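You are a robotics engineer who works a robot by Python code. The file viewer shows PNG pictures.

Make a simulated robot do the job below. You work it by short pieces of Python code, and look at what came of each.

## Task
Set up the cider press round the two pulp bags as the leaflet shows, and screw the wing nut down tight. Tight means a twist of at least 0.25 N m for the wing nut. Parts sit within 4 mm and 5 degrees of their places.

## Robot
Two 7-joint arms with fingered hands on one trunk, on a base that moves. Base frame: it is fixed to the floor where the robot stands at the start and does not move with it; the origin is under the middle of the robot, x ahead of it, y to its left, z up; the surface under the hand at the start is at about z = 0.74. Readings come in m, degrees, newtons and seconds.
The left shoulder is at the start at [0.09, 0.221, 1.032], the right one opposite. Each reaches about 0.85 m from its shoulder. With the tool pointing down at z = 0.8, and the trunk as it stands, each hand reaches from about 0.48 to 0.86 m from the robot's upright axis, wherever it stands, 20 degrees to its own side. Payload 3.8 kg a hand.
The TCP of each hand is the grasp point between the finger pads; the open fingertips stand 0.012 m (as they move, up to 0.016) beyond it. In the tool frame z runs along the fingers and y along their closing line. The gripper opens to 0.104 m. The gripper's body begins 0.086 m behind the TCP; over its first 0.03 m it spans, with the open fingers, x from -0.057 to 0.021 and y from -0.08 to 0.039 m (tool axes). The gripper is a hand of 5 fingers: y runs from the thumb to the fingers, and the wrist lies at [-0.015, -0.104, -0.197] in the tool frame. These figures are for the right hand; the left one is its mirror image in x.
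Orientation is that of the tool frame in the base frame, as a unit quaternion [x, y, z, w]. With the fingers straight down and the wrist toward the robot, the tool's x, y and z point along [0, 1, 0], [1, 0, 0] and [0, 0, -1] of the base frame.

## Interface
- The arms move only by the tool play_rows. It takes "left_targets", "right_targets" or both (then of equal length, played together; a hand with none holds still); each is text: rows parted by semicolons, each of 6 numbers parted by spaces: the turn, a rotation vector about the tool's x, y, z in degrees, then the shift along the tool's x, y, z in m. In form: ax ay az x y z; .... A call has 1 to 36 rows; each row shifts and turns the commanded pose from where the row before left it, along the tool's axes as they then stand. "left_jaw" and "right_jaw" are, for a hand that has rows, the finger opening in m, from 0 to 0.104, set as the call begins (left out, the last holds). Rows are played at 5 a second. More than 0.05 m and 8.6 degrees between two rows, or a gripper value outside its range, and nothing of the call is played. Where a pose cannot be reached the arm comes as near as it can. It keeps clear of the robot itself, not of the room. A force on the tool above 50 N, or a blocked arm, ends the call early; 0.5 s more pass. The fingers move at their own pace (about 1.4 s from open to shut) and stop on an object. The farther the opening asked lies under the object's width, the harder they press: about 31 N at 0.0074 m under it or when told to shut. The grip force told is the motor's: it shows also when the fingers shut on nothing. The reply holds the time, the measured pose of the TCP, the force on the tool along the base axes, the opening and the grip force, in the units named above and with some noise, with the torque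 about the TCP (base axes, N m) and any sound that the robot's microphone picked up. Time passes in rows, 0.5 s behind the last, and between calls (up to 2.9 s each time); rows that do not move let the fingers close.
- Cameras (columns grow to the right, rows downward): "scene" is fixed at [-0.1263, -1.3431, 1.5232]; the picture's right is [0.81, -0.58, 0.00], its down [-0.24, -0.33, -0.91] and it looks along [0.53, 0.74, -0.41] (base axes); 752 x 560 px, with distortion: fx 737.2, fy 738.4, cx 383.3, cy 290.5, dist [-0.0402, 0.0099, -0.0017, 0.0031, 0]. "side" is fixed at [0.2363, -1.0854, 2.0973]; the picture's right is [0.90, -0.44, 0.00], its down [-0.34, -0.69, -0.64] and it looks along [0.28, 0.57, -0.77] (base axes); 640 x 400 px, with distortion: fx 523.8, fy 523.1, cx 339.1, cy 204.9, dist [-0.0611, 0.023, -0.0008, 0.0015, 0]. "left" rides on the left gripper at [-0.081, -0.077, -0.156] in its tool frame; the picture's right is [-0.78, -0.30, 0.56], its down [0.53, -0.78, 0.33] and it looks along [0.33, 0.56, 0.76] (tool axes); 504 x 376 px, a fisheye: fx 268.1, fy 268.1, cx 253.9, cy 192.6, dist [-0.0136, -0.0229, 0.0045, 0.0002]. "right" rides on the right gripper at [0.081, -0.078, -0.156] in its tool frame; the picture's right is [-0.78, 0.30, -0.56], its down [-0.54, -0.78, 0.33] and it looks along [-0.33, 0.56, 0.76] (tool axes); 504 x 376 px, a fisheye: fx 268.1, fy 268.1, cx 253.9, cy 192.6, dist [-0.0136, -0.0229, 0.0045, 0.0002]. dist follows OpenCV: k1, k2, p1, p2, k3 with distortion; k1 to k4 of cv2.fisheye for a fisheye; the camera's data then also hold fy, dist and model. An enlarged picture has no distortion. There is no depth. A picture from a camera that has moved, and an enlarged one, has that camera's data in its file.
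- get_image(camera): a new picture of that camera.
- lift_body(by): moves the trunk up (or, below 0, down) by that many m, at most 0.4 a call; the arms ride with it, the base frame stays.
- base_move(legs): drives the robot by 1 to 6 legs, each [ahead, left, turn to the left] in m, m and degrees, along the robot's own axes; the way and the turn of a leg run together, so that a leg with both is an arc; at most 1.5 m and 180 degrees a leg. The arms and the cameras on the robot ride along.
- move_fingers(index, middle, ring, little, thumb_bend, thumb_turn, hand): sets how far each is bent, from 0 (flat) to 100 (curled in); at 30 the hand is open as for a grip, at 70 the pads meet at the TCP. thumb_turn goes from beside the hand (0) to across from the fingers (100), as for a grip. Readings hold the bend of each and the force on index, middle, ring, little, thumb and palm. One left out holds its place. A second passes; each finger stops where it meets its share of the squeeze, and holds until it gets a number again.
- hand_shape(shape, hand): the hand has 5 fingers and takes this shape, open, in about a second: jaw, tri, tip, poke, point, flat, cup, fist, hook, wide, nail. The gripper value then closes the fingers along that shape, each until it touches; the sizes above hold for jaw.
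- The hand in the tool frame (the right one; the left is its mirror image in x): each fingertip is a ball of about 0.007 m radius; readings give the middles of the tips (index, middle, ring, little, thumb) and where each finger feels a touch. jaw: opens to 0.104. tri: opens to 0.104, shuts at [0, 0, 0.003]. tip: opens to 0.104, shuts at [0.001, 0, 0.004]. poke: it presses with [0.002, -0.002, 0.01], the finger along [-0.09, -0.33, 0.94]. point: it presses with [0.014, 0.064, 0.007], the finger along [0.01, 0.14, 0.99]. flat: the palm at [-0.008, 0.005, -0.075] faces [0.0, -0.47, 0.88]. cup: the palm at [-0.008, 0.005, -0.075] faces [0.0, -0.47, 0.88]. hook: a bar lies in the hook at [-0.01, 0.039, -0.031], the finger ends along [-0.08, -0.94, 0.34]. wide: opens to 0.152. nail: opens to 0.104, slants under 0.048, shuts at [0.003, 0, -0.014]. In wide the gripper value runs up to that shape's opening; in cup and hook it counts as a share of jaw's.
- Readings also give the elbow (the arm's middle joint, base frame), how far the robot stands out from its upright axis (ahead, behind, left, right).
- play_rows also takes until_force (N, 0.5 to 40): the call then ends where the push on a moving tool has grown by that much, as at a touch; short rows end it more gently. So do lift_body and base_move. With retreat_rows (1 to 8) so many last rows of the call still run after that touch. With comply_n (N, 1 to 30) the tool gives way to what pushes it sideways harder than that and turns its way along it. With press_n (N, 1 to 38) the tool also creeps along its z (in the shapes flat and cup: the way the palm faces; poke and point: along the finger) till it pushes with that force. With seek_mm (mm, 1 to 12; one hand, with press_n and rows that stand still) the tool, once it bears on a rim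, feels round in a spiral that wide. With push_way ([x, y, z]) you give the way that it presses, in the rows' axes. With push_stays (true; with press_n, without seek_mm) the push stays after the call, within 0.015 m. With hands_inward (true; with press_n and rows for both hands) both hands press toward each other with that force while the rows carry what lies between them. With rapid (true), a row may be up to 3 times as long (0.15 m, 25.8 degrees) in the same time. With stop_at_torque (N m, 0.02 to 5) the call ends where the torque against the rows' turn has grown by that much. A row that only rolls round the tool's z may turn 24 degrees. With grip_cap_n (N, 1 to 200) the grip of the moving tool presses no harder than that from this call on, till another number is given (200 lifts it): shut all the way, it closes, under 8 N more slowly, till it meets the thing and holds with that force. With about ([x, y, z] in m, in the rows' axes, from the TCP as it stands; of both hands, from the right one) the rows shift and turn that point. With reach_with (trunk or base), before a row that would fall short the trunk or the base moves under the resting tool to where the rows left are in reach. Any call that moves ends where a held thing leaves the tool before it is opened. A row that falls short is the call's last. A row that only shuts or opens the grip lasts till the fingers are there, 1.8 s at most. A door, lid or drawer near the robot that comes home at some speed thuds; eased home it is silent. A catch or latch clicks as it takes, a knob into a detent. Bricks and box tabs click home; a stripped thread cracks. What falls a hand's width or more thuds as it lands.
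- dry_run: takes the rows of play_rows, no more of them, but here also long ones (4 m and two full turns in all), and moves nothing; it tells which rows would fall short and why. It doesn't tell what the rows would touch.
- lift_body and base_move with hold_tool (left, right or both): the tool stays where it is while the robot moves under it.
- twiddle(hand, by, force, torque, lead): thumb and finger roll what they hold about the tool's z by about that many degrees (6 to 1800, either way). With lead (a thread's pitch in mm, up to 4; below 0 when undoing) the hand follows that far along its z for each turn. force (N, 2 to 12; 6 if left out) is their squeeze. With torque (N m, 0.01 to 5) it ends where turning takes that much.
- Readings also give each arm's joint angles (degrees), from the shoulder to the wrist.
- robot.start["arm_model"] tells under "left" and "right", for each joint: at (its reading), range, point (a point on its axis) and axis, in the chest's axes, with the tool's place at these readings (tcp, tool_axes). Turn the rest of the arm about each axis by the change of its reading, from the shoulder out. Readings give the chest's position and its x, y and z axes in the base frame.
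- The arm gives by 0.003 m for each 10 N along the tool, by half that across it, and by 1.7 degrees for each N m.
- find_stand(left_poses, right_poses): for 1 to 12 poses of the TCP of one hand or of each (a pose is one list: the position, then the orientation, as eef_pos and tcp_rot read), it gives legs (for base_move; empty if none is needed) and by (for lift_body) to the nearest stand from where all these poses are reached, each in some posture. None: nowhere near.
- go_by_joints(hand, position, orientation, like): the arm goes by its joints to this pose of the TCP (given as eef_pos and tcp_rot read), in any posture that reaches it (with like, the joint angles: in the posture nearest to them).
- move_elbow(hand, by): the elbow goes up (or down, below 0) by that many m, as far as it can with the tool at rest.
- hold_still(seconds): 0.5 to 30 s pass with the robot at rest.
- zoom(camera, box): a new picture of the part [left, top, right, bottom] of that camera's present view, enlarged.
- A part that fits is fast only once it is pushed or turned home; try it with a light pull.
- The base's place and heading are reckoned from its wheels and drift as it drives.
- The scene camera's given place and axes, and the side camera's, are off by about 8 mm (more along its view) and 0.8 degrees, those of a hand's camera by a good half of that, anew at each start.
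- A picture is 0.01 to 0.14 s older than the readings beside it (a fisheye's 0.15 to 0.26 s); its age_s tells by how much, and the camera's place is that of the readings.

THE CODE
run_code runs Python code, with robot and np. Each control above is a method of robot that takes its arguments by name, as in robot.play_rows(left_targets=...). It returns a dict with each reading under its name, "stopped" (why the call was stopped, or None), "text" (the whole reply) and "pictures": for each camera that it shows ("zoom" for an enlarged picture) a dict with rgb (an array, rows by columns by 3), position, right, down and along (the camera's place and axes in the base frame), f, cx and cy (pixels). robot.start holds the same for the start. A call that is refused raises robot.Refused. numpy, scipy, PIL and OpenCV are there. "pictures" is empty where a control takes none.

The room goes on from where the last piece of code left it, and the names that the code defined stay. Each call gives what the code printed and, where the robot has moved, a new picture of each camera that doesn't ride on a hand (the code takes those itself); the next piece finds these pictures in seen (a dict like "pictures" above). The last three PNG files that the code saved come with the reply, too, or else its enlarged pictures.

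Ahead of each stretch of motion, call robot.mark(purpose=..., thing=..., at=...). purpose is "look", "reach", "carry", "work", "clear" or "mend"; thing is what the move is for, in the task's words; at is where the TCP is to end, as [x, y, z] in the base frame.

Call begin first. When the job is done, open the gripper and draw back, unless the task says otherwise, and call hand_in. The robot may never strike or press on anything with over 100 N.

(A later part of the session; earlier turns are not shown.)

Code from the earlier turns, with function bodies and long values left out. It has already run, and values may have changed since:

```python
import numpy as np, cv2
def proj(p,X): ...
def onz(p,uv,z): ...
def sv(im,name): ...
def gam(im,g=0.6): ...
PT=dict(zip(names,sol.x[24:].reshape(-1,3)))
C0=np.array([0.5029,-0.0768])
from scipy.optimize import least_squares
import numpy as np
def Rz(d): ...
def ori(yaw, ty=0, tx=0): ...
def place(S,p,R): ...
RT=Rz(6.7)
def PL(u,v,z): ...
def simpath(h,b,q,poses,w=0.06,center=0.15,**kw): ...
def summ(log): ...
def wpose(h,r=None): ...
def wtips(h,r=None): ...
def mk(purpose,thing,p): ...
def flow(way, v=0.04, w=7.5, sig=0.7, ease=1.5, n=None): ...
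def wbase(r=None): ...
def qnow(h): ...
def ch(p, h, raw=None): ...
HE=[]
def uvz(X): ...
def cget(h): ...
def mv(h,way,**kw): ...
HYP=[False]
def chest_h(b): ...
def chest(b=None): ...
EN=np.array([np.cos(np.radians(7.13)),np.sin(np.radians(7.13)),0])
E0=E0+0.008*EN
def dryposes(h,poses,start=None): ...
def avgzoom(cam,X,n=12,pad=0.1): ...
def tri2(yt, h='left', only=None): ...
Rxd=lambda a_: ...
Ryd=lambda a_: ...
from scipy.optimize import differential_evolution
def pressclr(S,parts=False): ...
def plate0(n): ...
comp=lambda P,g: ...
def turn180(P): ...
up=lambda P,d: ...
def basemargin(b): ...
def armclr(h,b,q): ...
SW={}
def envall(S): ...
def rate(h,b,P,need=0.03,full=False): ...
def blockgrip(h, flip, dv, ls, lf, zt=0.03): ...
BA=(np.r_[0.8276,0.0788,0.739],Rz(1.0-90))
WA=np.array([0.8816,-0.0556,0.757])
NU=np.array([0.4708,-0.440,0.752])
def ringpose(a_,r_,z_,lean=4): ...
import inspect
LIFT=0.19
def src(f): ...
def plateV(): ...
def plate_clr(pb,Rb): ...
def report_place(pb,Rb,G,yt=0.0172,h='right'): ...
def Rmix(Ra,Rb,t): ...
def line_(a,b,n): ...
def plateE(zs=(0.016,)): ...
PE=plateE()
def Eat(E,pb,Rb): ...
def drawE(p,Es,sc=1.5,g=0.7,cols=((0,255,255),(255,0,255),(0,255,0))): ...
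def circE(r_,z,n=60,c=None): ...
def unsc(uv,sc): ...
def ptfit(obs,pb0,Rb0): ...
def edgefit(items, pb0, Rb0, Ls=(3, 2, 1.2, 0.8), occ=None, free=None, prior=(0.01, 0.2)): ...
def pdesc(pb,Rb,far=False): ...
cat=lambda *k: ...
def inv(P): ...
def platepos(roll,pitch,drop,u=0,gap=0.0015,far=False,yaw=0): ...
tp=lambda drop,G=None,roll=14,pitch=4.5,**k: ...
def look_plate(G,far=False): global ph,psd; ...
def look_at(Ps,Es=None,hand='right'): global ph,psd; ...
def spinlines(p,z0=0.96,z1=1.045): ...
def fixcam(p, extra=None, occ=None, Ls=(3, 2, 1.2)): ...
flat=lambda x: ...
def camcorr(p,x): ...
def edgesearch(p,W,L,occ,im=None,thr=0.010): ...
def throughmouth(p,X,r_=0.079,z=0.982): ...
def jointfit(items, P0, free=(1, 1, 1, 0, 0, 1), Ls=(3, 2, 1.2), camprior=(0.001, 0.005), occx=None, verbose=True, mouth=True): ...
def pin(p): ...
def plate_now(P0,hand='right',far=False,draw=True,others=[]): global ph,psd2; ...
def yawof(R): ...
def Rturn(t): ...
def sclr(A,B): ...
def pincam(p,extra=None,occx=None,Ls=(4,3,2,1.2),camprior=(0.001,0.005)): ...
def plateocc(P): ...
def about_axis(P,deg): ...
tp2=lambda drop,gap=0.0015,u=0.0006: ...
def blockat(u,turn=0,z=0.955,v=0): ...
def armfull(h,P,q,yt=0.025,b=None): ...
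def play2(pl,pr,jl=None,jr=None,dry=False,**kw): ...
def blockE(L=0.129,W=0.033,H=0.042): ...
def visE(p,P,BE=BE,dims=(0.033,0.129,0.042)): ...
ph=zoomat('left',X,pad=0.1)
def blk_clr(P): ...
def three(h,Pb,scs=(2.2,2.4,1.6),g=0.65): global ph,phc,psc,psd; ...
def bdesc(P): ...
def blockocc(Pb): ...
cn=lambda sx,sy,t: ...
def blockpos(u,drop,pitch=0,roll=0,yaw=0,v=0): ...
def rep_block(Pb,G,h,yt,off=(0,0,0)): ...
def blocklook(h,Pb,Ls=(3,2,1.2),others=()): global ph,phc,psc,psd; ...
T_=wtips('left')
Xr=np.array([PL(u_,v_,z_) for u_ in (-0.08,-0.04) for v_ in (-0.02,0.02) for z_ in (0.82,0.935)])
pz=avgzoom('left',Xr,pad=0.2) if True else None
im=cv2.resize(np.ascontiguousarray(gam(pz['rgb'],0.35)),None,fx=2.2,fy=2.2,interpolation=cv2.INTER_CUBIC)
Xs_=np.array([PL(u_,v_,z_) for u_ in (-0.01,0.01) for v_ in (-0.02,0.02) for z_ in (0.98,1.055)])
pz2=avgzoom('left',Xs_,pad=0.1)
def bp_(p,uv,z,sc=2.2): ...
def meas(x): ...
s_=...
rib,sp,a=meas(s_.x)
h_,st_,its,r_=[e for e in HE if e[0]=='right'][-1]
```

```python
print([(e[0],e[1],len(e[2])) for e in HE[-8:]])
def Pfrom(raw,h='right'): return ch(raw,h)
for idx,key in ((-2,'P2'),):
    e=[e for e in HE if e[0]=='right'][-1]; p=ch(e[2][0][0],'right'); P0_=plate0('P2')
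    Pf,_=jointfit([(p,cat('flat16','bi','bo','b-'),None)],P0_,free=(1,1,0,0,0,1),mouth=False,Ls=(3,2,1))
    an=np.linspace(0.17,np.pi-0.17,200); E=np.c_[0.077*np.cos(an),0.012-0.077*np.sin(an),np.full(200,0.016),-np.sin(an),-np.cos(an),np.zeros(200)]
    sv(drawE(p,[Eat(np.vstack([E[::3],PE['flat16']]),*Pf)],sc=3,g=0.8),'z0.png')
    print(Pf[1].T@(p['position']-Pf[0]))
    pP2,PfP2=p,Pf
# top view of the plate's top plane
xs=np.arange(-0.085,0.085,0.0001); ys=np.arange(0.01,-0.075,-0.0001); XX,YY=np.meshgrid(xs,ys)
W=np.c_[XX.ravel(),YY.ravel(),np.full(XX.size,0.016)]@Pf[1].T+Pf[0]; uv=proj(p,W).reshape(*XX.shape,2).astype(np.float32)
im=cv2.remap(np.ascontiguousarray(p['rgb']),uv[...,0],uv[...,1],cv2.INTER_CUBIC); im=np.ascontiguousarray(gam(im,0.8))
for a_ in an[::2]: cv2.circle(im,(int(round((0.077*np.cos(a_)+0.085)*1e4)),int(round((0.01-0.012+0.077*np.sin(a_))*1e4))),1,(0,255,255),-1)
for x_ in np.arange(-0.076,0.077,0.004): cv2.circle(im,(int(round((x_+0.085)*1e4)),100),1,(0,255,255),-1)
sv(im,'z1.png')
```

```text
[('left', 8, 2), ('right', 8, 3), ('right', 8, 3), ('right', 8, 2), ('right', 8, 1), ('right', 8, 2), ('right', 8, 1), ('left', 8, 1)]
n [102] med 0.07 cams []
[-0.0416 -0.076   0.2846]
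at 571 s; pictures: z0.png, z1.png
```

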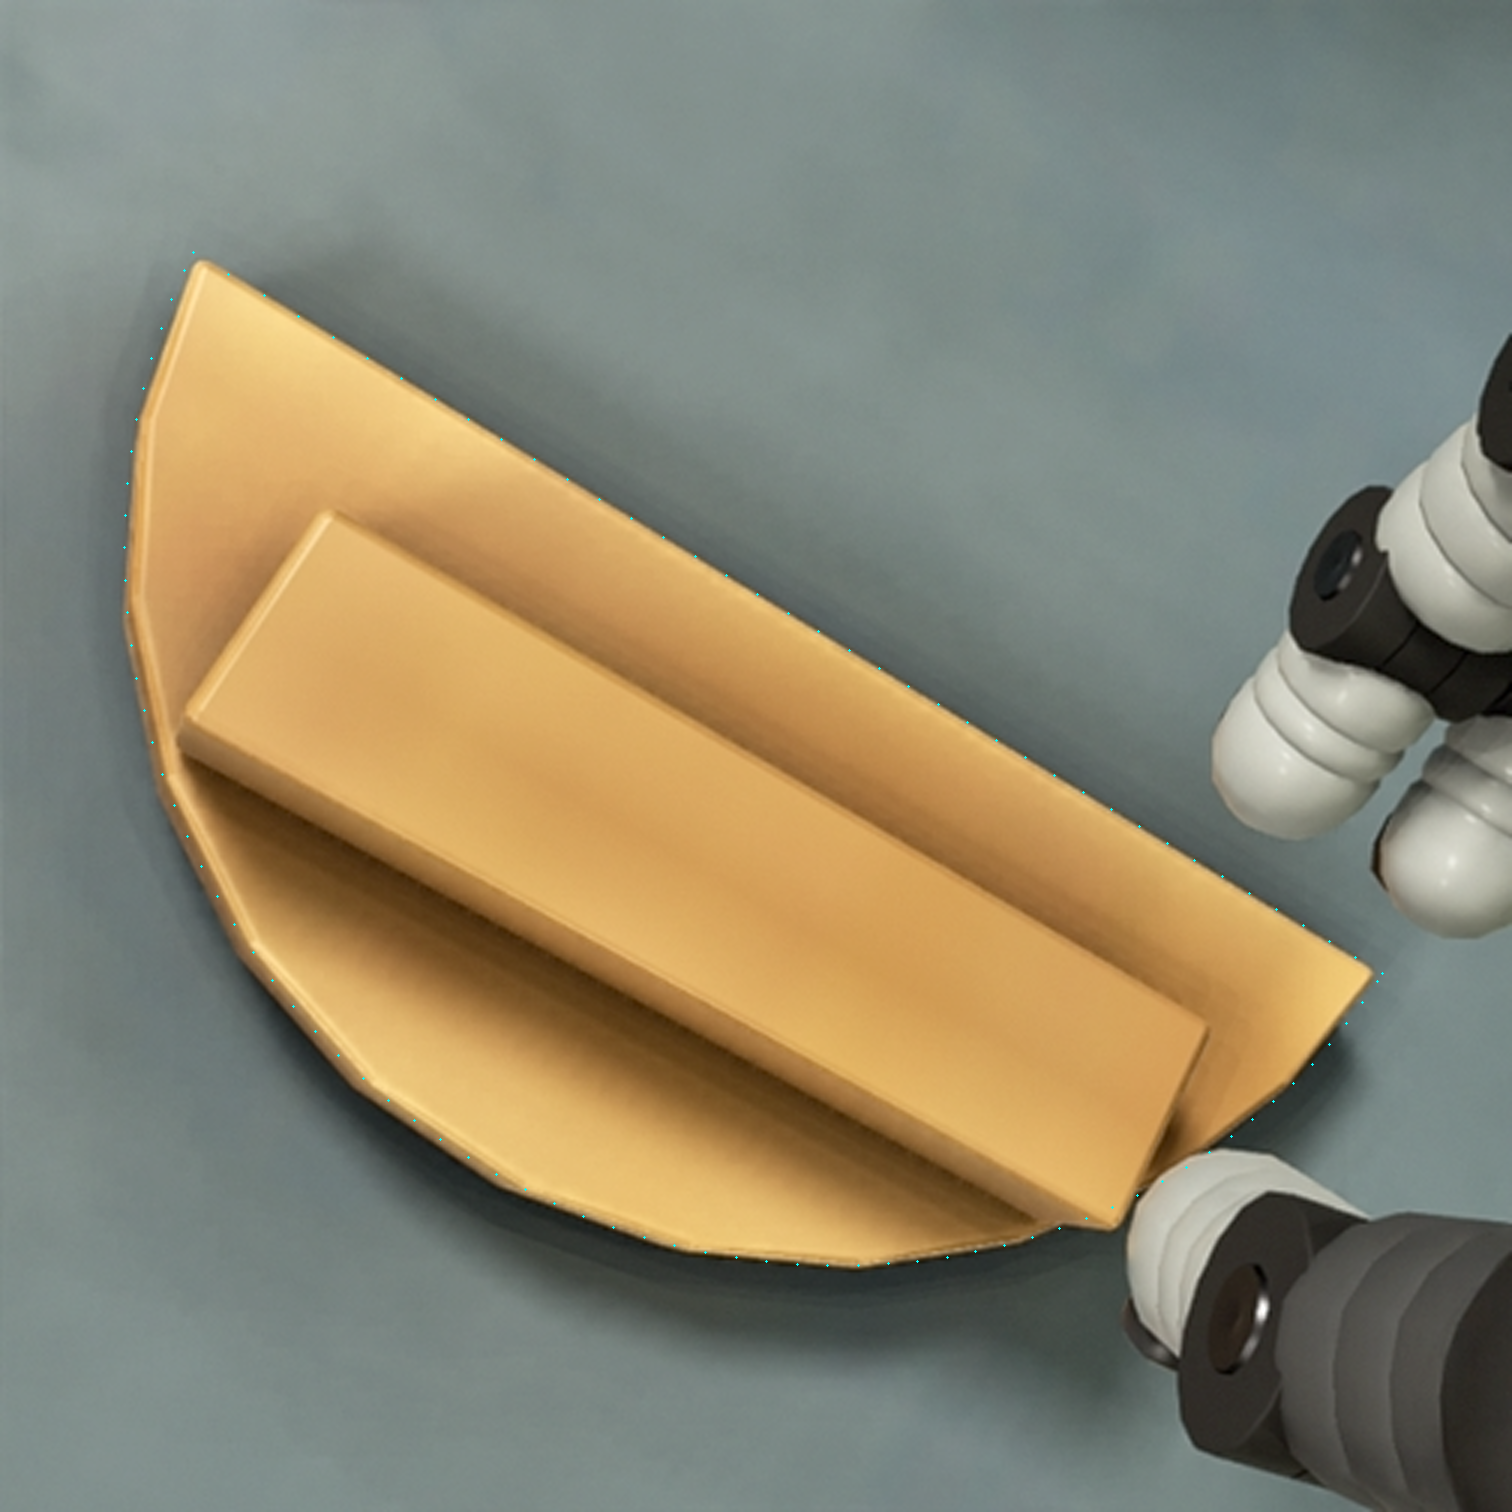

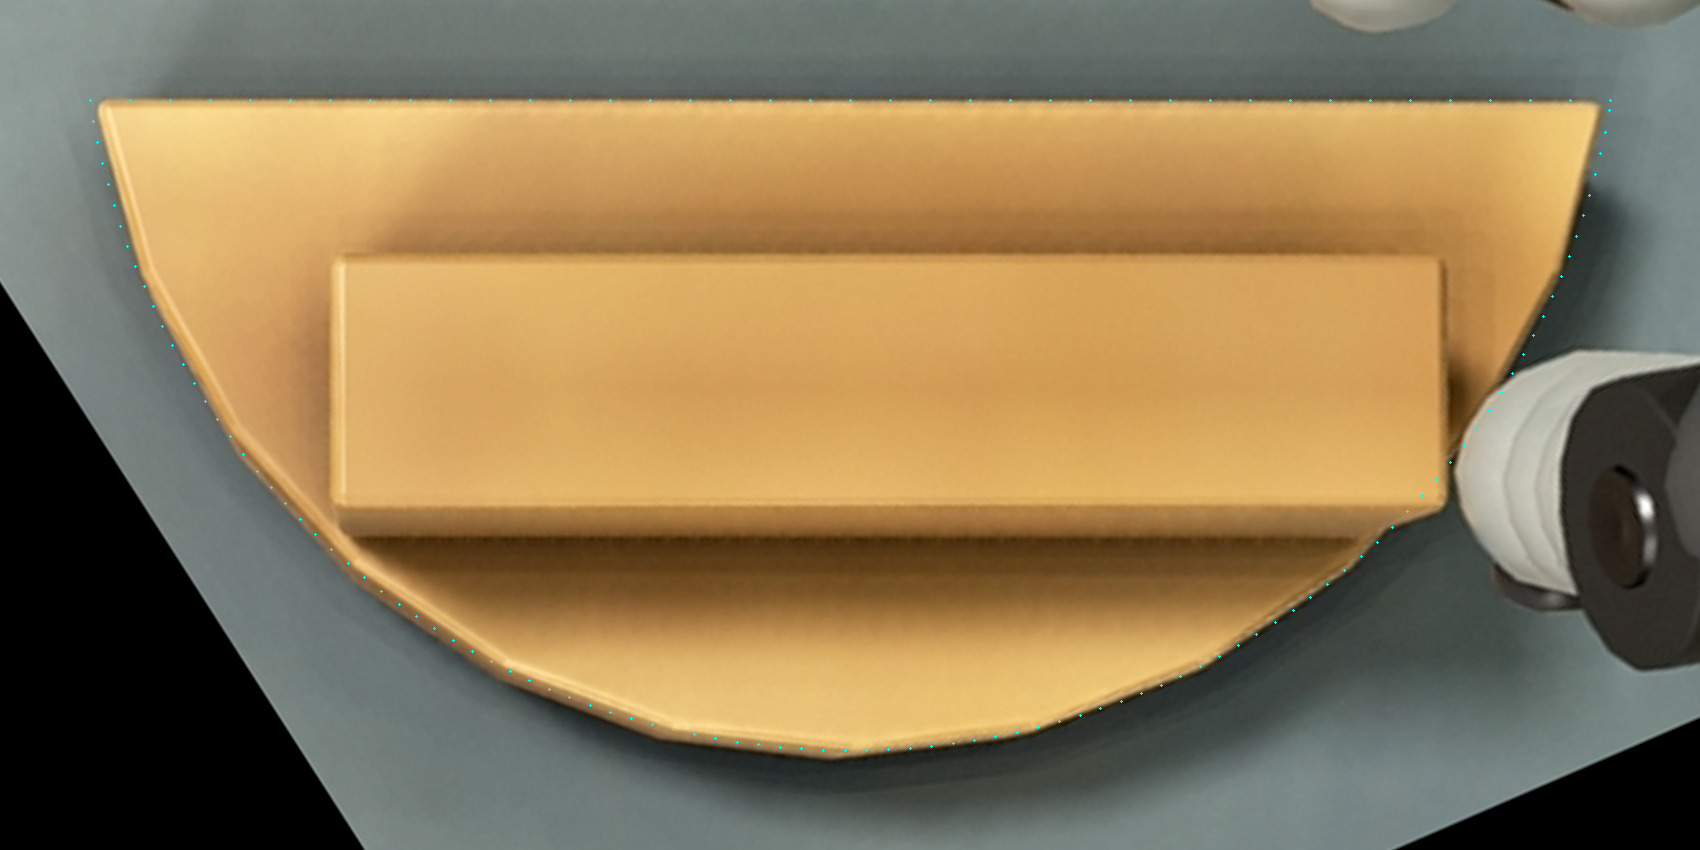

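```python
PLATE1=(PL(0.001,-0.015,0.9185),Rz(6.7-0.6)); PLATE2=turn180((PL(-0.001,-0.0102,0.9185),Rz(6.7-0.5))); BLK1=(PL(-0.0298,0,0.9568),Rz(6.7-1.1))
def dboxP(S,P,c,half):
    d=np.abs((S[:,:3]-P[0])@P[1]-c)-half; return np.where(d.max(1)>0,np.linalg.norm(np.maximum(d,0),axis=1),d.max(1))-S[:,3]
def inside_clr(S,blocks=None,skip1=None):
    D=pressclr(S)
    for i,P in enumerate(blocks or [BLK1]): D['blk%d'%i]=dboxP(S,P,[0,0,0.021],np.array([0.0165,0.0645,0.021])).min()
    D['bat2']=dboxP(S,PLATE2,[0,-0.032,0.027],np.array([0.051,0.0115,0.011])).min()
    D['bat1']=dboxP(S if skip1 is None else S[~skip1],PLATE1,[0,-0.032,0.027],np.array([0.051,0.0115,0.011])).min()
    D['top']=(S[:,2]-S[:,3]).min()-0.9345
    return D
b=np.r_[wbase(),LIFT]; res_=[]
for h in ('left','right'):
    sg=1 if h=='left' else -1
    for yt in (0.009,0.018,0.027,0.04,0.055):
        S0_=tri2(yt,h)
        for nm,tip in (('thumb',np.array([0,-yt-0.001,0.003])),('index',np.array([-0.009*sg,yt,0.0045])),('middle',np.array([0.009*sg,yt,0.004]))):
            near=np.linalg.norm(S0_[:,:3]-tip,axis=1)<0.012
            for yw in range(-180,180,15):
                for ls in (-30,-15,0,15,30):
                    for lf in (-40,-25,-12,0,12,25,40):
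                        R_=ori(yw)@Ryd(ls)@Rxd(lf); p_=PL(0.005,-0.0675,0.952)-R_@tip
                        c_=inside_clr(place(S0_,p_,R_),skip1=near); m_=min(c_.values())
                        if m_>0.0025: res_.append((m_,h,yt,nm,yw,ls,lf,(p_,R_),c_))
print(len(res_)); res_.sort(key=lambda t:-t[0]); n=0
for t in res_:
    rt=rate(t[1],b,t[7])
    if rt>10:
        print(round(t[0]*1e3,1),t[1:7],round(rt),{k_:round(v_*1e3) for k_,v_ in t[8].items()}); n+=1
        if n>30: break
```

```text
13
3.6 ('right', 0.055, 'thumb', 0, 0, 0) 31 {'spin': 44, 'stave': 4, 'hoop': 7, 'blk0': 6, 'bat2': 89, 'bat1': 4, 'top': 9}
3.3 ('right', 0.055, 'thumb', -15, 0, 0) 27 {'spin': 46, 'stave': 4, 'hoop': 7, 'blk0': 6, 'bat2': 88, 'bat1': 3, 'top': 9}
2.9 ('right', 0.055, 'thumb', -30, 0, 0) 24 {'spin': 43, 'stave': 4, 'hoop': 7, 'blk0': 7, 'bat2': 87, 'bat1': 3, 'top': 9}
2.8 ('left', 0.055, 'thumb', -135, 0, 0) 22 {'spin': 45, 'stave': 4, 'hoop': 7, 'blk0': 3, 'bat2': 87, 'bat1': 3, 'top': 9}
2.8 ('left', 0.04, 'thumb', -15, 0, 0) 42 {'spin': 20, 'stave': 5, 'hoop': 3, 'blk0': 3, 'bat2': 79, 'bat1': 3, 'top': 9}
2.8 ('right', 0.04, 'thumb', -15, 0, 0) 26 {'spin': 40, 'stave': 6, 'hoop': 7, 'blk0': 3, 'bat2': 87, 'bat1': 3, 'top': 9}
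2.8 ('left', 0.055, 'thumb', -30, 0, 0) 40 {'spin': 25, 'stave': 3, 'hoop': 5, 'blk0': 7, 'bat2': 87, 'bat1': 3, 'top': 9}
2.6 ('left', 0.055, 'thumb', -15, 0, 0) 40 {'spin': 24, 'stave': 3, 'hoop': 3, 'blk0': 6, 'bat2': 85, 'bat1': 3, 'top': 9}
2.6 ('left', 0.055, 'thumb', -45, 0, 0) 39 {'spin': 27, 'stave': 3, 'hoop': 5, 'blk0': 7, 'bat2': 86, 'bat1': 3, 'top': 9}
2.6 ('right', 0.055, 'thumb', -45, 0, 0) 19 {'spin': 41, 'stave': 4, 'hoop': 6, 'blk0': 7, 'bat2': 86, 'bat1': 3, 'top': 9}
2.5 ('left', 0.055, 'thumb', -120, 0, 0) 27 {'spin': 42, 'stave': 4, 'hoop': 6, 'blk0': 5, 'bat2': 86, 'bat1': 3, 'top': 9}
2.5 ('right', 0.055, 'thumb', -120, 0, 0) 13 {'spin': 26, 'stave': 3, 'hoop': 5, 'blk0': 8, 'bat2': 86, 'bat1': 3, 'top': 9}
at 571 s; pictures: none, as the robot has not moved
```

```python
def thumbpose(x,v=-0.0678,z=0.952,yt=0.058):
    R_=ori(x[0])@Ryd(x[1])@Rxd(x[2]); return PL(x[3],v,z)-R_@np.array([0,-yt-0.001,0.003]),R_
S0_=tri2(0.058,'left'); near=np.linalg.norm(S0_[:,:3]-[0,-0.059,0.003],axis=1)<0.012
def cst(x):
    m=[]
    for v_ in (-0.0678,-0.0625):
        c_=inside_clr(place(S0_,*thumbpose(x,v_)),skip1=near if v_<-0.065 else np.ones(len(S0_),bool)&(np.linalg.norm(S0_[:,:3]-[0,-0.059,0.003],axis=1)<0.03)); c_['bat1']+=0.003; m.append(min(c_.values()))
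    return -min(m)*1e3+0.1*abs(x[3])*1e3
o=differential_evolution(cst,[(-70,10),(-15,15),(-15,15),(0.0,0.012)],seed=1,maxiter=30,popsize=12); xT=o.x; print(xT,o.fun)
for v_ in (-0.0678,-0.0625): print({k_:round(c*1e3,1) for k_,c in inside_clr(place(S0_,*thumbpose(xT,v_)),skip1=near).items()})
print(rate('left',b,thumbpose(xT),full=True), np.round(thumbpose(xT)[0],3))
for k_,s_ in tri2(0.058,'left','parts').items(): print(k_,{k2:round(c*1e3,1) for k2,c in inside_clr(place(s_,*thumbpose(xT))).items() if c<0.012})
print(robot.start['text'][:0], [l for l in robot.start['text'].split('\n') if 'fingertips' in l])
```

```text
[-52.0781  -7.4679  -2.2095   0.0003] -4.8493571132096935
{'spin': 20.9, 'stave': 4.9, 'hoop': 6.2, 'blk0': np.float64(5.0), 'bat2': np.float64(85.0), 'bat1': np.float64(1.9), 'top': np.float64(10.0)}
{'spin': 17.6, 'stave': 10.1, 'hoop': 5.0, 'blk0': np.float64(4.9), 'bat2': np.float64(79.8), 'bat1': np.float64(0.3), 'top': np.float64(10.0)}
(np.float64(38.57852192688891), array([ 1.8108,  0.2719, -1.5398,  1.4339,  1.9135, -0.9867, -0.2664]), (np.float64(0.053), array([0.24, 0.11, 1.13]))) [ 0.548 -0.19   0.957]
index {}
middle {}
ring {'hoop': 6.2}
little {'hoop': 11.1}
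thumb {'stave': 4.9, 'hoop': 7.5, 'blk0': np.float64(5.0), 'bat1': np.float64(-0.2), 'top': np.float64(10.0)}
palm {}
flange {}
cam {}
 ['left_fingertips: [[-0.0062, 0.0577, 0.0028], [0.0105, 0.0588, 0.0045], [0.0282, 0.0602, -0.0006], [0.0436, 0.0575, -0.019], [-0.0003, -0.059, 0.0028]]', 'right_fingertips: [[0.0061, 0.0581, 0.0025], [-0.0108, 0.0587, 0.0047], [-0.0284, 0.0586, 0.0006], [-0.0429, 0.0567, -0.0191], [0.0004, -0.0584, 0.0016]]']
at 571 s; pictures: none, as the robot has not moved
```

```python
s=cget('left'); mk('clear','block',s[0]+[0,0,0.04])
r=mv('left',[(s[0]+[0,0,0.0012],s[1],0.0006)],jaw=0.040,hold=1)
Pe2=blocklook('left',BLK1); print([np.round(uvz(t)*1e3,1) for t in wtips('left')[[0,1,4]]])
```

```text
left t=573.2 stop: None p [ 0.4724 -0.0413  0.9884] yaw 4.1 z [-0.101 -0.29  -0.952] F [-0.1, 0.5, 0.3] M [0.0, 0.04, 0.01] w 0.0415 g 0.0 [0.0, 0.1, 0.0, 0.1, 0.0, 0.0] q [82.7, 39.7, -56.9, 110.9, 74.3, -82.8, 47.2] 
   >> left joints allow a turn about the tool's z of: [130.0, -150.0]
   >> stops so far: 2
pin 109 [-0.68 -1.08  2.65 -0.14 -0.08 -0.05] med 0.23
n [78, 101, 0] med 0.33 cams []
plan  uvz [-29.8  -0.  956.8] yaw -1.10  +v end up 0.00  +u side up 0.00
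edges uvz [-29.   -0.3 958.7] yaw -1.03  +v end up 0.56  +u side up 0.90 {'spin': 2.5, 'stave': 1.3, 'hoop': 4.7}
[array([  0.3,  27.9, 984. ]), array([  0.4,  45.2, 979.4]), array([-55.5,  39.7, 989.1])]
at 573 s; pictures: scene, side, z0.png, z1.png
```

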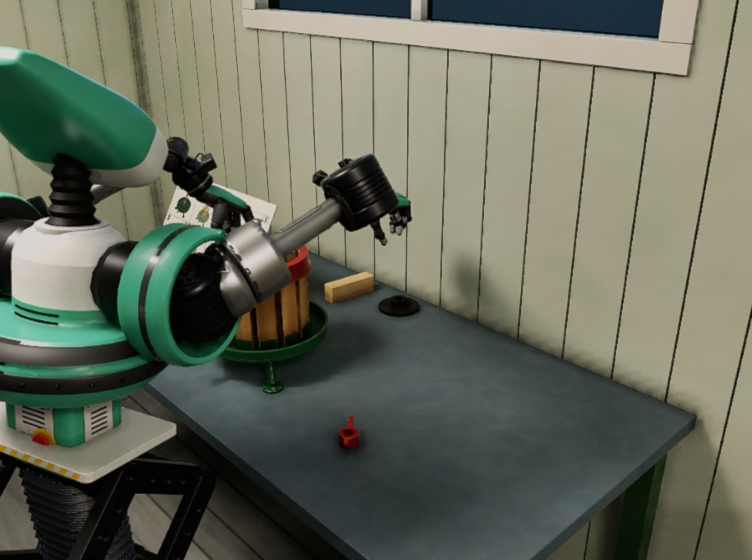

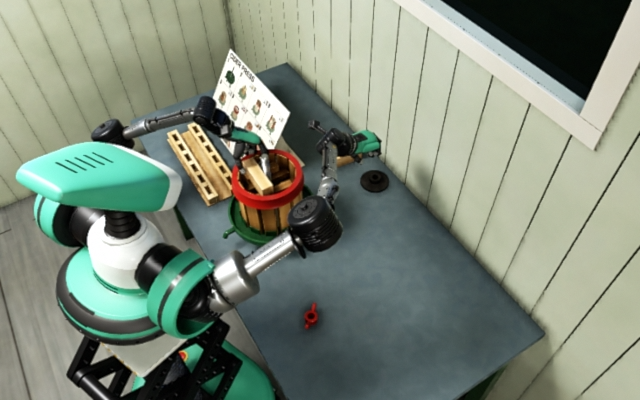

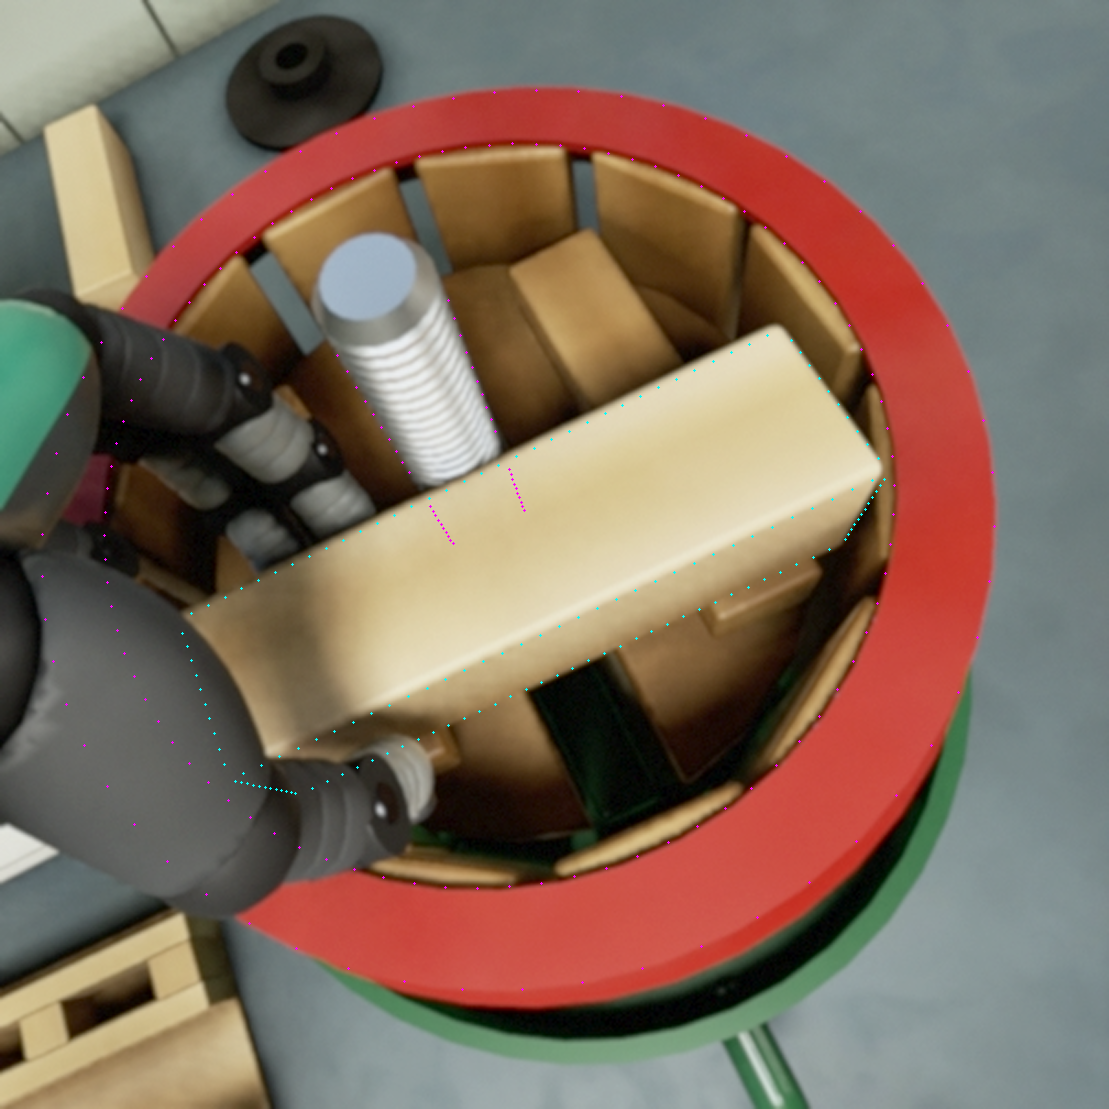

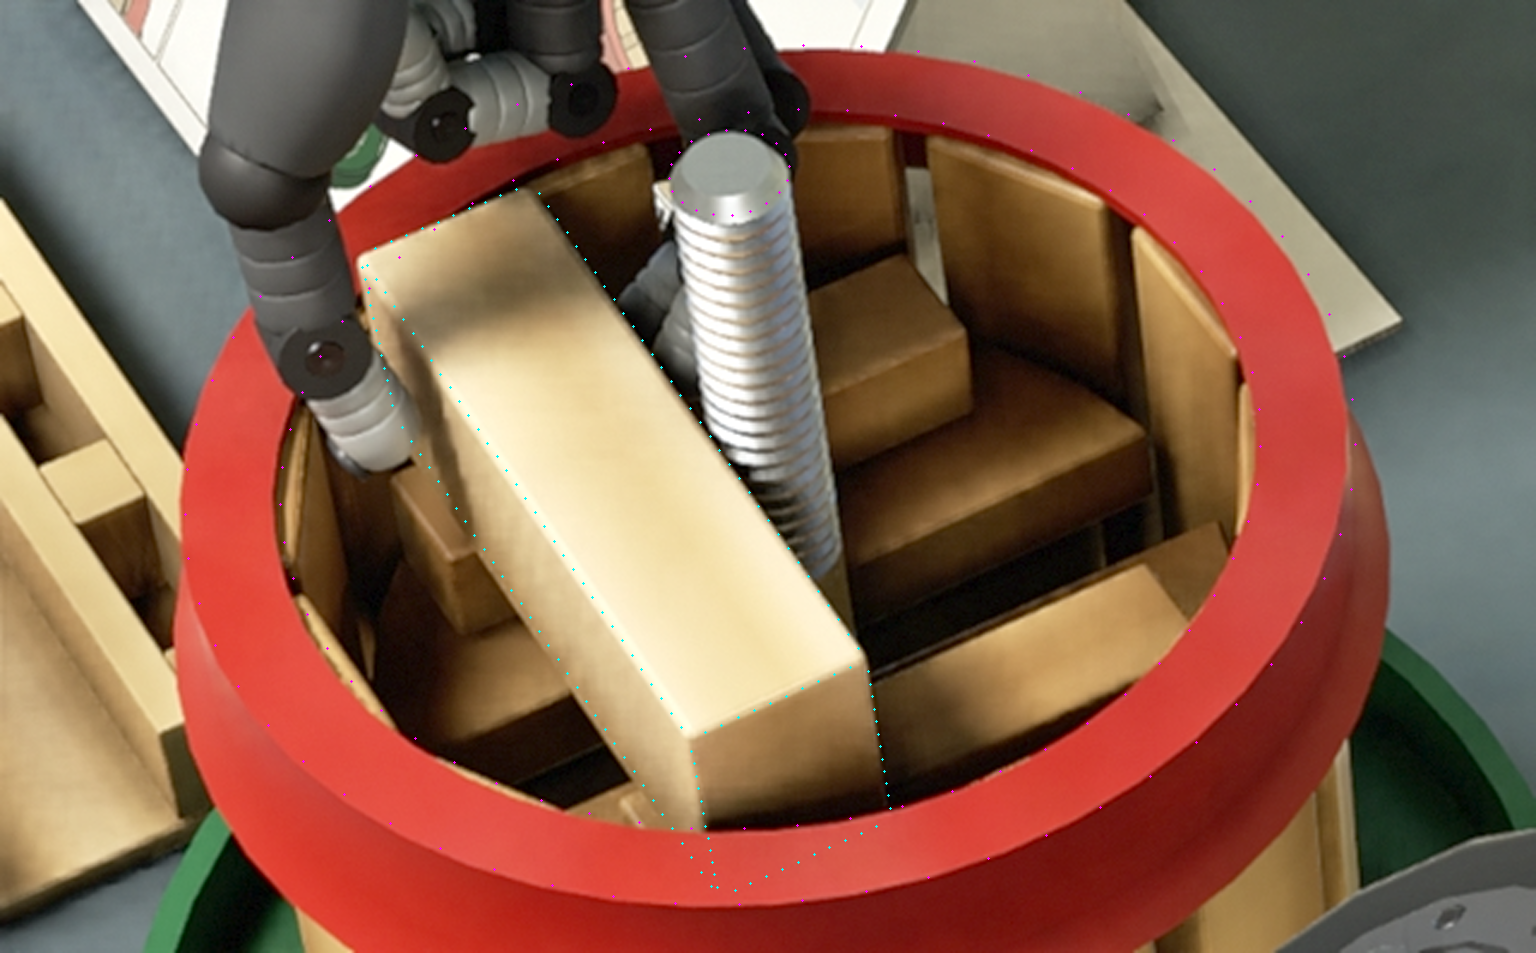

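```python
BLK1=(PL(-0.0294,-0.0003,0.9572),Rz(6.7-1.0))
xT=np.array([-50,-7.5,-2.2,0.0015]); hovT=thumbpose(xT,-0.0678,0.998); s=cget('left')
w1=[(s[0]+RT@[-0.0015,0.001,0.012],s[1],0.008),(s[0]+RT@[-0.002,0.003,0.04],s[1],0.02),(s[0]+RT@[0.0,0.0,0.09],s[1]),(PL(0.01,-0.06,1.085),Rmix(s[1],hovT[1],0.65)),(up(hovT,0.04)[0],hovT[1],0.02),hovT]
ps_=flow([s]+w1,v=0.035); log=simpath('left',wbase(),qnow('left'),ps_); print(len(ps_),summ(log))
RA=armfull('right',wpose('right'),qnow('right'))
for i,(P,l_) in enumerate(zip(ps_,log)):
    yt=0.028 if i<4 else 0.058
    print(np.round(P[0],3),round(min(inside_clr(place(tri2(yt,'left'),*P)).values()),3),'right',round(sclr(armfull('left',P,l_[4],yt),RA),3),np.round(armclr('left',np.r_[wbase(),LIFT],l_[4])[1],3),round(l_[1]))
print(dryposes('left',ps_+[thumbpose(xT)]))
```

```text
16 err 0.000 marg 26 clear spindle 0.093 @15/16 end [ 91.  11. -64.  81.  90. -75.  -9.]
[ 0.472 -0.042  0.99 ] 0.003 right 0.121 0.155 32
[ 0.472 -0.041  0.999] 0.003 right 0.12 0.162 32
[ 0.471 -0.04   1.014] 0.005 right 0.118 0.174 30
[ 0.471 -0.04   1.038] 0.011 right 0.116 0.192 28
[ 0.474 -0.044  1.064] 0.021 right 0.096 0.21 26
[ 0.48  -0.057  1.077] 0.023 right 0.081 0.215 27
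[ 0.489 -0.075  1.08 ] 0.031 right 0.064 0.21 28
[ 0.499 -0.093  1.082] 0.045 right 0.054 0.203 30
[ 0.508 -0.112  1.083] 0.044 right 0.047 0.198 31
[ 0.517 -0.13   1.082] 0.038 right 0.026 0.188 33
[ 0.526 -0.146  1.076] 0.033 right 0.013 0.173 34
[ 0.534 -0.16   1.066] 0.032 right 0.009 0.157 35
[ 0.542 -0.173  1.054] 0.035 right 0.008 0.141 35
[ 0.548 -0.184  1.038] 0.029 right -0.002 0.123 33
[ 0.55  -0.188  1.014] 0.01 right 0.004 0.101 33
[ 0.551 -0.189  1.003] 0.008 right 0.009 0.093 34
(17, ['every row is in reach'])
at 573 s; pictures: scene, side
```

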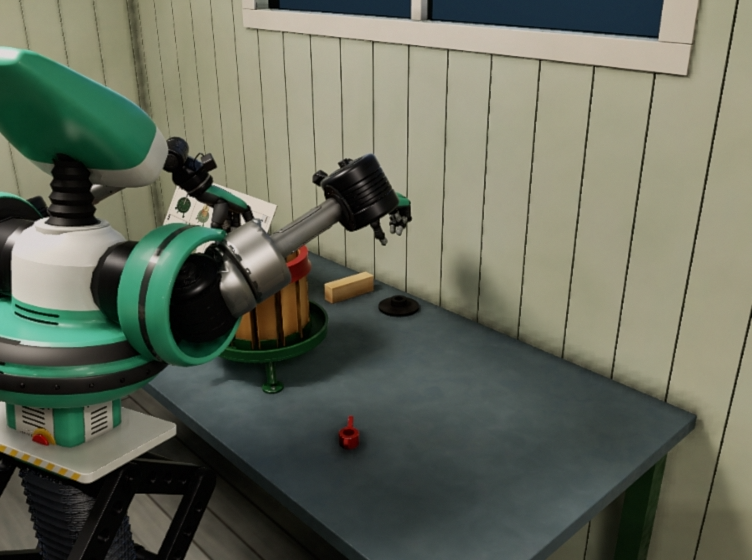

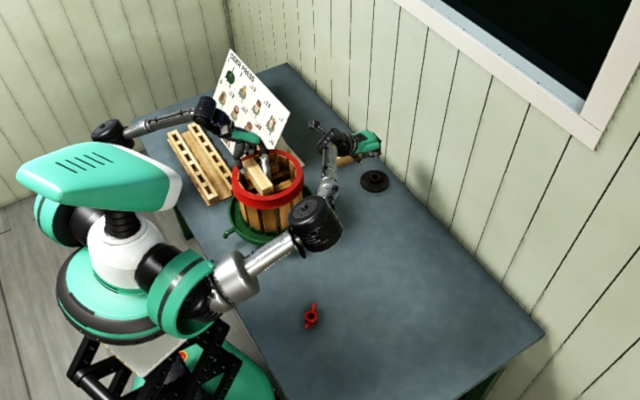

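```python
SR_=tri2(0.058,'right'); near=np.linalg.norm(SR_[:,:3]-[0,-0.059,0.003],axis=1)<0.012; near3=np.linalg.norm(SR_[:,:3]-[0,-0.059,0.003],axis=1)<0.03
def cst(x):
    m=[]
    for v_ in (-0.0678,-0.0625):
        c_=inside_clr(place(SR_,*thumbpose(x,v_)),skip1=near if v_<-0.065 else near3); c_['bat1']+=0.003; m.append(min(c_.values()))
    return -min(m)*1e3+0.1*abs(x[3])*1e3
for lo,hi in ((-70,-40),(-40,-15),(-15,15)):
    o=differential_evolution(cst,[(lo,hi),(-15,15),(-15,15),(0.0,0.012)],seed=1,maxiter=20,popsize=10); print(np.round(o.x,3),round(o.fun,1),rate('right',b,thumbpose(o.x)),{k_:round(c*1e3,1) for k_,c in inside_clr(place(SR_,*thumbpose(o.x)),skip1=near).items()})
# block A: hand clearance at the far place
for h in ('left','right'):
    for dv in (0.035,0.042):
        for lf in (-12,0,6,12):
            o=[]
            for ls in (12,22,32):
                g=blockgrip(h,0,dv,ls,lf,0.032); row=[]
                for turn in (0,180):
                    c_=inside_clr(place(tri2(0.0265,h),*comp(blockat(0.029,turn,0.957),g))); k_=min(c_,key=c_.get); row.append('%s %d'%(k_,c_[k_]*1e3))
                o.append('ls%d: '%ls+'/'.join(row))
            print(h,dv,lf,' | '.join(o))
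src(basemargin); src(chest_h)
```

```text
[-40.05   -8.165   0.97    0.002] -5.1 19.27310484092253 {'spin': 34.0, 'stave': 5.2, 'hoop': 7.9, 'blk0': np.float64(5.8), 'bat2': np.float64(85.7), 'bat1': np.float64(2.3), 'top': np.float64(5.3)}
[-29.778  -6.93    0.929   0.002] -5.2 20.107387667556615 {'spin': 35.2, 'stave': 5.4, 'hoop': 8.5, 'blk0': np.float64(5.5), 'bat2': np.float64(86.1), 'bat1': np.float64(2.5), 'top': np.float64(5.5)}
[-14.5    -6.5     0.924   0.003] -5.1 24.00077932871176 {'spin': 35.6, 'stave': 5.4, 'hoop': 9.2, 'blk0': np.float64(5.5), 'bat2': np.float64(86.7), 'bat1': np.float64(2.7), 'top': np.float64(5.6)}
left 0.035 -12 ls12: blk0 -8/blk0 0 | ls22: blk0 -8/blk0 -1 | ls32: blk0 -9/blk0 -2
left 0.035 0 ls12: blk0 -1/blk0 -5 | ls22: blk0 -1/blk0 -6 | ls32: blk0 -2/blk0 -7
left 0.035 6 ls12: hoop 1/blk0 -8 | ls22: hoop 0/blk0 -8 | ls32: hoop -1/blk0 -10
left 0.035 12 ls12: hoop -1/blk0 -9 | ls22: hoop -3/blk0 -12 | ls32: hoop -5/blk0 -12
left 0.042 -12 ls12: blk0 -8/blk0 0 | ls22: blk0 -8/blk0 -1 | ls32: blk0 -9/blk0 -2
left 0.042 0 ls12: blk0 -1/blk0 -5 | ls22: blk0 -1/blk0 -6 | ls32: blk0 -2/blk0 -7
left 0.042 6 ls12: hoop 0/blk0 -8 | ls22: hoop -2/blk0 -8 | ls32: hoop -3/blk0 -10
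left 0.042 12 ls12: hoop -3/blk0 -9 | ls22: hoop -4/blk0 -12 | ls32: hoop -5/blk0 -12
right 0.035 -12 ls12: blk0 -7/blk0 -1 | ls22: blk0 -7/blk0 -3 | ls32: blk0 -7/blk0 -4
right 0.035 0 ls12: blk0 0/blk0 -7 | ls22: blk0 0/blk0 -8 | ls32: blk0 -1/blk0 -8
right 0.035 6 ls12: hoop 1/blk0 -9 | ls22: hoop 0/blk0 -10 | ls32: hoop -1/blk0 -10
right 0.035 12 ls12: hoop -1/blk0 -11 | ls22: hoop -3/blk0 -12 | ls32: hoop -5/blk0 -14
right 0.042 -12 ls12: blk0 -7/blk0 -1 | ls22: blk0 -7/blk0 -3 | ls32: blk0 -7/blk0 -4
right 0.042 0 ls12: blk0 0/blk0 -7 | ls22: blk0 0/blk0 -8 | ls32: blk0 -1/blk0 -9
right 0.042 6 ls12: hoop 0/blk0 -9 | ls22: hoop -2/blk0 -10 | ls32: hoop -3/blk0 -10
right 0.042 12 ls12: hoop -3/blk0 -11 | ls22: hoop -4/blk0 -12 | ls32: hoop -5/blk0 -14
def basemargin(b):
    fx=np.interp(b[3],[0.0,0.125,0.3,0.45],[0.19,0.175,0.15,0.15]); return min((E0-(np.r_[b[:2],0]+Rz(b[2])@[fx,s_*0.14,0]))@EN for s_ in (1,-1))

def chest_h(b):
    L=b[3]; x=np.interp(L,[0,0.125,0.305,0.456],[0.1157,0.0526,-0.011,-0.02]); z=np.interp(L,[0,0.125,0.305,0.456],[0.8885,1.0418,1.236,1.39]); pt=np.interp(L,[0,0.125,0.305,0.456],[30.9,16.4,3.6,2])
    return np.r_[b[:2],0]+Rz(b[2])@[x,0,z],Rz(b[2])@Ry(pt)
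at 573 s; pictures: none, as the robot has not moved
```

```python
for zt in (0.033,0.035):
    for lf in (0,3,6):
        o=[]
        for ls in (10,20,30):
            g=blockgrip('left',0,0.035,ls,lf,zt); c_=inside_clr(place(tri2(0.0255,'left'),*comp(blockat(0.029,0,0.957),g))); o.append('ls%d '%ls+' '.join('%s %.1f'%(k_,v_*1e3) for k_,v_ in c_.items() if v_<0.006))
        print(zt,lf,' | '.join(o))
HYP[0]=True; out=[]
try:
    for L_ in (0.06,0.125,0.19):
        for y_ in (-0.3,-0.23,-0.16,-0.09,0.0):
            for hd in (-10,0,12,28):
                bb=np.array([0.05,y_,hd,L_]); bb[0]+=(basemargin(bb)-0.025)/EN[0]
                for h in ('left','right'):
                    for flip in (0,1):
                        for ls in (15,28):
                            g=blockgrip(h,flip,0.035,ls,3,0.034); r1=rate(h,bb,comp(BA,g))
                            if r1>3:
                                g0=blockgrip(h,0,0.035,ls,3,0.034); r2=min(rate(h,bb,up(comp(blockat(0.029,0,0.957),g0),d_)) for d_ in (0,0.05))
                                rw=max(rate('right',bb,(WA,ori(yw)@Ryd(l2)@Rxd(-15))) for yw in (0,30) for l2 in (0,15))
                                out.append((round(min(r1,r2)),h,flip,ls,np.round(bb,3).tolist(),round(r1),round(r2),'washer',round(rw)))
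finally: HYP[0]=False
out.sort(key=lambda t:-t[0])
for t in out[:30]: print(t)
print([t for t in out if t[1]=='right'][:8]); print([t for t in out if t[-1]>0][:8])
```

```text
0.033 0 ls10 blk0 0.1 | ls20 stave 5.4 hoop 4.2 blk0 -0.3 | ls30 stave 4.0 hoop 2.2 blk0 -1.0
0.033 3 ls10 stave 5.6 hoop 4.5 blk0 1.9 | ls20 stave 4.2 hoop 2.7 blk0 1.3 | ls30 stave 2.8 hoop 1.1 blk0 0.6
0.033 6 ls10 stave 4.4 hoop 3.0 blk0 3.2 | ls20 stave 3.0 hoop 1.5 blk0 3.0 | ls30 stave 1.3 hoop -0.4 blk0 2.2
0.035 0 ls10 blk0 1.5 | ls20 hoop 5.9 blk0 1.0 | ls30 stave 5.6 hoop 4.0 blk0 0.2
0.035 3 ls10 blk0 2.8 | ls20 stave 5.9 hoop 4.5 blk0 2.5 | ls30 stave 4.6 hoop 2.8 blk0 1.8
0.035 6 ls10 hoop 4.7 blk0 4.1 | ls20 stave 4.8 hoop 3.1 blk0 3.8 | ls30 stave 3.2 hoop 1.6 blk0 3.3
(19, 'left', 1, 15, [0.027, -0.16, -10.0, 0.06], 20, 19, 'washer', -9)
(18, 'left', 1, 15, [0.018, -0.09, -10.0, 0.06], 18, 21, 'washer', -9)
(18, 'left', 1, 15, [0.035, -0.09, 0.0, 0.06], 18, 19, 'washer', -1)
(18, 'left', 1, 28, [0.007, 0.0, -10.0, 0.06], 18, 23, 'washer', -9)
(17, 'left', 1, 15, [0.044, -0.16, 0.0, 0.06], 17, 22, 'washer', -9)
(17, 'left', 1, 15, [0.007, 0.0, -10.0, 0.06], 17, 19, 'washer', -9)
(16, 'left', 1, 28, [0.018, -0.09, -10.0, 0.06], 16, 17, 'washer', -9)
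(16, 'left', 1, 28, [0.035, -0.09, 0.0, 0.06], 16, 21, 'washer', -1)
(16, 'left', 1, 15, [0.025, -0.09, -10.0, 0.125], 16, 16, 'washer', -9)
(14, 'left', 1, 28, [0.024, 0.0, 0.0, 0.06], 14, 26, 'washer', -9)
(12, 'left', 1, 28, [0.027, -0.16, -10.0, 0.06], 12, 15, 'washer', -9)
(12, 'left', 1, 28, [0.044, -0.16, 0.0, 0.06], 12, 18, 'washer', -9)
(12, 'left', 1, 28, [0.014, 0.0, -10.0, 0.125], 12, 19, 'washer', -9)
(11, 'left', 1, 28, [0.025, -0.09, -10.0, 0.125], 13, 11, 'washer', -9)
(10, 'left', 1, 15, [0.034, -0.16, -10.0, 0.125], 10, 12, 'washer', -9)
(7, 'left', 1, 15, [0.035, -0.23, -10.0, 0.06], 7, 19, 'washer', -9)
(6, 'left', 1, 28, [0.034, -0.16, -10.0, 0.125], 6, 9, 'washer', -9)
(6, 'left', 1, 28, [0.043, -0.09, 0.0, 0.125], 6, 16, 'washer', -9)
(6, 'left', 1, 15, [0.043, -0.16, -10.0, 0.19], 6, 8, 'washer', -9)
(5, 'left', 1, 15, [0.053, -0.23, 0.0, 0.06], 5, 21, 'washer', -9)
(5, 'left', 1, 15, [0.052, -0.23, -10.0, 0.19], 5, 7, 'washer', -9)
[]
[]
at 573 s; pictures: none, as the robot has not moved
```

```python
HYP[0]=True; out=[]
try:
    for L_ in (0.06,0.125,0.19,0.25):
        for y_ in (-0.5,-0.42,-0.35,-0.28,-0.2):
            for hd in (28,40,52,64,76):
                bb=np.array([0.05,y_,hd,L_]); bb[0]+=(basemargin(bb)-0.025)/EN[0]; h='right'
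                c,Rc=chest(bb); sh=c+Rc@[0.04,-0.2,0]; shc=envall(np.array([[*sh,0.115]]))[0]
                for flip in (0,1):
                    for ls in (5,15,28):
                        g=blockgrip(h,flip,0.035,ls,4,0.034); r1=rate(h,bb,comp(BA,g))
                        if r1>3:
                            g0=blockgrip(h,0,0.035,ls,4,0.034); r2=min(rate(h,bb,up(comp(blockat(0.029,0,0.957),g0),d_)) for d_ in (0,0.05))
                            rw=max(rate('right',bb,(WA,ori(yw)@Ryd(l2)@Rxd(-15))) for yw in (0,30,60) for l2 in (0,15))
                            out.append((round(min(r1,r2)),flip,round(yawof(comp(BA,g)[1])),ls,np.round(bb,3).tolist(),round(r1),round(r2),'washer',round(rw),'sh',round(shc,3)))
finally: HYP[0]=False
out.sort(key=lambda t:-t[0])
for t in out[:20]: print(t)
out.sort(key=lambda t:-t[5]); print()
for t in out[:12]: print(t)
print(E0,EN,SW['right']['d'].max(),SW['right']['d'].min())
```

```text
[0.2294 0.1596 0.739 ] [0.9923 0.1241 0.    ] 0.6228564738520876 0.2501390855762228
at 573 s; pictures: none, as the robot has not moved
```

```python
HYP[0]=True; out=[]
try:
    for L_ in (0.03,0.08,0.125,0.19):
        for y_ in (-0.3,-0.22,-0.15,-0.08,0.0):
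            for hd in (-50,-35,-22,-10):
                bb=np.array([0.05,y_,hd,L_]); bb[0]+=(basemargin(bb)-0.025)/EN[0]; h='left'
                c,Rc=chest(bb); sh=c+Rc@[0.04,0.2,0]; shc=envall(np.array([[*sh,0.115]]))[0]
                for flip in (1,):
                    for ls in (12,24):
                        g=blockgrip(h,flip,0.035,ls,4,0.034); r1=rate(h,bb,comp(BA,g),full=True)
                        if r1[0]>3:
                            g0=blockgrip(h,0,0.035,ls,4,0.034); r2=min(rate(h,bb,up(comp(blockat(0.029,0,0.957),g0),d_)) for d_ in (0,0.05))
                            rw=min(rate('right',bb,(np.r_[C0,z_],ori(10)@Rxd(-15))) for z_ in (1.01,1.085)); rn=rate('right',bb,(NU,ori(-30)))
                            out.append((round(min(r1[0],r2)),ls,np.round(bb,3).tolist(),round(r1[0]),r1[2][0],r1[2][1].tolist(),round(r2),'w',round(rw),'n',round(rn),'sh',round(shc,3)))
finally: HYP[0]=False
out.sort(key=lambda t:-t[0])
for t in out[:25]: print(t)
```

```text
(21, 24, [0.009, 0.0, -10.0, 0.08], 21, np.float64(0.026), [0.45, 0.19, 1.03], 25, 'w', 24, 'n', 18, 'sh', np.float64(0.096))
(21, 12, [0.001, 0.0, -22.0, 0.125], 21, np.float64(0.028), [0.46, 0.15, 1.05], 21, 'w', 33, 'n', 36, 'sh', np.float64(0.152))
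(19, 12, [0.028, -0.15, -10.0, 0.08], 20, np.float64(0.025), [0.45, 0.15, 1.01], 19, 'w', 23, 'n', 5, 'sh', np.float64(0.096))
(19, 12, [0.019, -0.08, -10.0, 0.08], 20, np.float64(0.026), [0.45, 0.14, 1.03], 19, 'w', 24, 'n', 9, 'sh', np.float64(0.096))
(18, 12, [0.009, -0.15, -35.0, 0.03], 19, np.float64(0.024), [0.45, 0.15, 1.0], 18, 'w', -9, 'n', 28, 'sh', np.float64(0.022))
(18, 12, [0.01, -0.15, -22.0, 0.03], 18, np.float64(0.024), [0.45, 0.14, 1.02], 22, 'w', 10, 'n', 15, 'sh', np.float64(0.025))
(18, 12, [0.022, -0.15, -10.0, 0.03], 18, np.float64(0.023), [0.45, 0.15, 1.0], 23, 'w', 14, 'n', 2, 'sh', np.float64(0.029))
(18, 12, [0.0, -0.08, -35.0, 0.03], 21, np.float64(0.026), [0.46, 0.15, 1.05], 18, 'w', 8, 'n', 32, 'sh', np.float64(0.022))
(18, 24, [0.013, -0.08, -10.0, 0.03], 18, np.float64(0.024), [0.44, 0.19, 1.02], 23, 'w', 15, 'n', 6, 'sh', np.float64(0.029))
(18, 24, [0.019, -0.08, -10.0, 0.08], 21, np.float64(0.026), [0.45, 0.19, 1.03], 18, 'w', 24, 'n', 9, 'sh', np.float64(0.096))
(17, 24, [0.01, -0.15, -22.0, 0.03], 17, np.float64(0.022), [0.43, 0.18, 1.0], 19, 'w', 10, 'n', 15, 'sh', np.float64(0.025))
(17, 24, [0.022, -0.15, -10.0, 0.03], 17, np.float64(0.022), [0.43, 0.18, 1.01], 22, 'w', 14, 'n', 2, 'sh', np.float64(0.029))
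(17, 12, [0.009, 0.0, -10.0, 0.08], 17, np.float64(0.022), [0.45, 0.14, 0.98], 18, 'w', 24, 'n', 18, 'sh', np.float64(0.096))
(17, 24, [0.014, 0.0, -10.0, 0.125], 17, np.float64(0.022), [0.43, 0.18, 1.0], 22, 'w', 20, 'n', 23, 'sh', np.float64(0.157))
(16, 24, [0.0, -0.08, -35.0, 0.03], 19, np.float64(0.024), [0.44, 0.18, 1.05], 16, 'w', 8, 'n', 32, 'sh', np.float64(0.022))
(16, 24, [0.003, 0.0, -10.0, 0.03], 16, np.float64(0.022), [0.45, 0.19, 1.02], 16, 'w', 17, 'n', 15, 'sh', np.float64(0.029))
(16, 12, [0.048, -0.3, -50.0, 0.125], 27, np.float64(0.033), [0.55, -0.22, 1.14], 16, 'w', -9, 'n', 12, 'sh', np.float64(0.074))
(15, 24, [0.009, -0.15, -35.0, 0.03], 15, np.float64(0.02), [0.43, 0.18, 0.96], 18, 'w', -9, 'n', 28, 'sh', np.float64(0.022))
(15, 12, [0.013, -0.08, -10.0, 0.03], 15, np.float64(0.02), [0.46, 0.16, 1.01], 15, 'w', 15, 'n', 6, 'sh', np.float64(0.029))
(15, 24, [0.028, -0.15, -10.0, 0.08], 18, np.float64(0.023), [0.44, 0.18, 0.99], 15, 'w', 23, 'n', 5, 'sh', np.float64(0.096))
(15, 24, [-0.003, 0.0, -22.0, 0.08], 15, np.float64(0.02), [0.46, 0.2, 1.05], 18, 'w', 30, 'n', 30, 'sh', np.float64(0.092))
(15, 24, [0.001, 0.0, -22.0, 0.125], 20, np.float64(0.028), [0.46, 0.19, 1.07], 15, 'w', 33, 'n', 36, 'sh', np.float64(0.152))
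(14, 24, [0.001, -0.08, -22.0, 0.03], 14, np.float64(0.022), [0.45, 0.19, 1.03], 20, 'w', 20, 'n', 18, 'sh', np.float64(0.025))
(14, 12, [0.004, 0.0, -50.0, 0.03], 19, np.float64(0.027), [0.47, 0.16, 1.07], 14, 'w', 5, 'n', 40, 'sh', np.float64(0.022))
(14, 24, [0.004, 0.0, -50.0, 0.03], 21, np.float64(0.027), [0.46, 0.18, 1.07], 14, 'w', 5, 'n', 40, 'sh', np.float64(0.022))
at 573 s; pictures: none, as the robot has not moved
```

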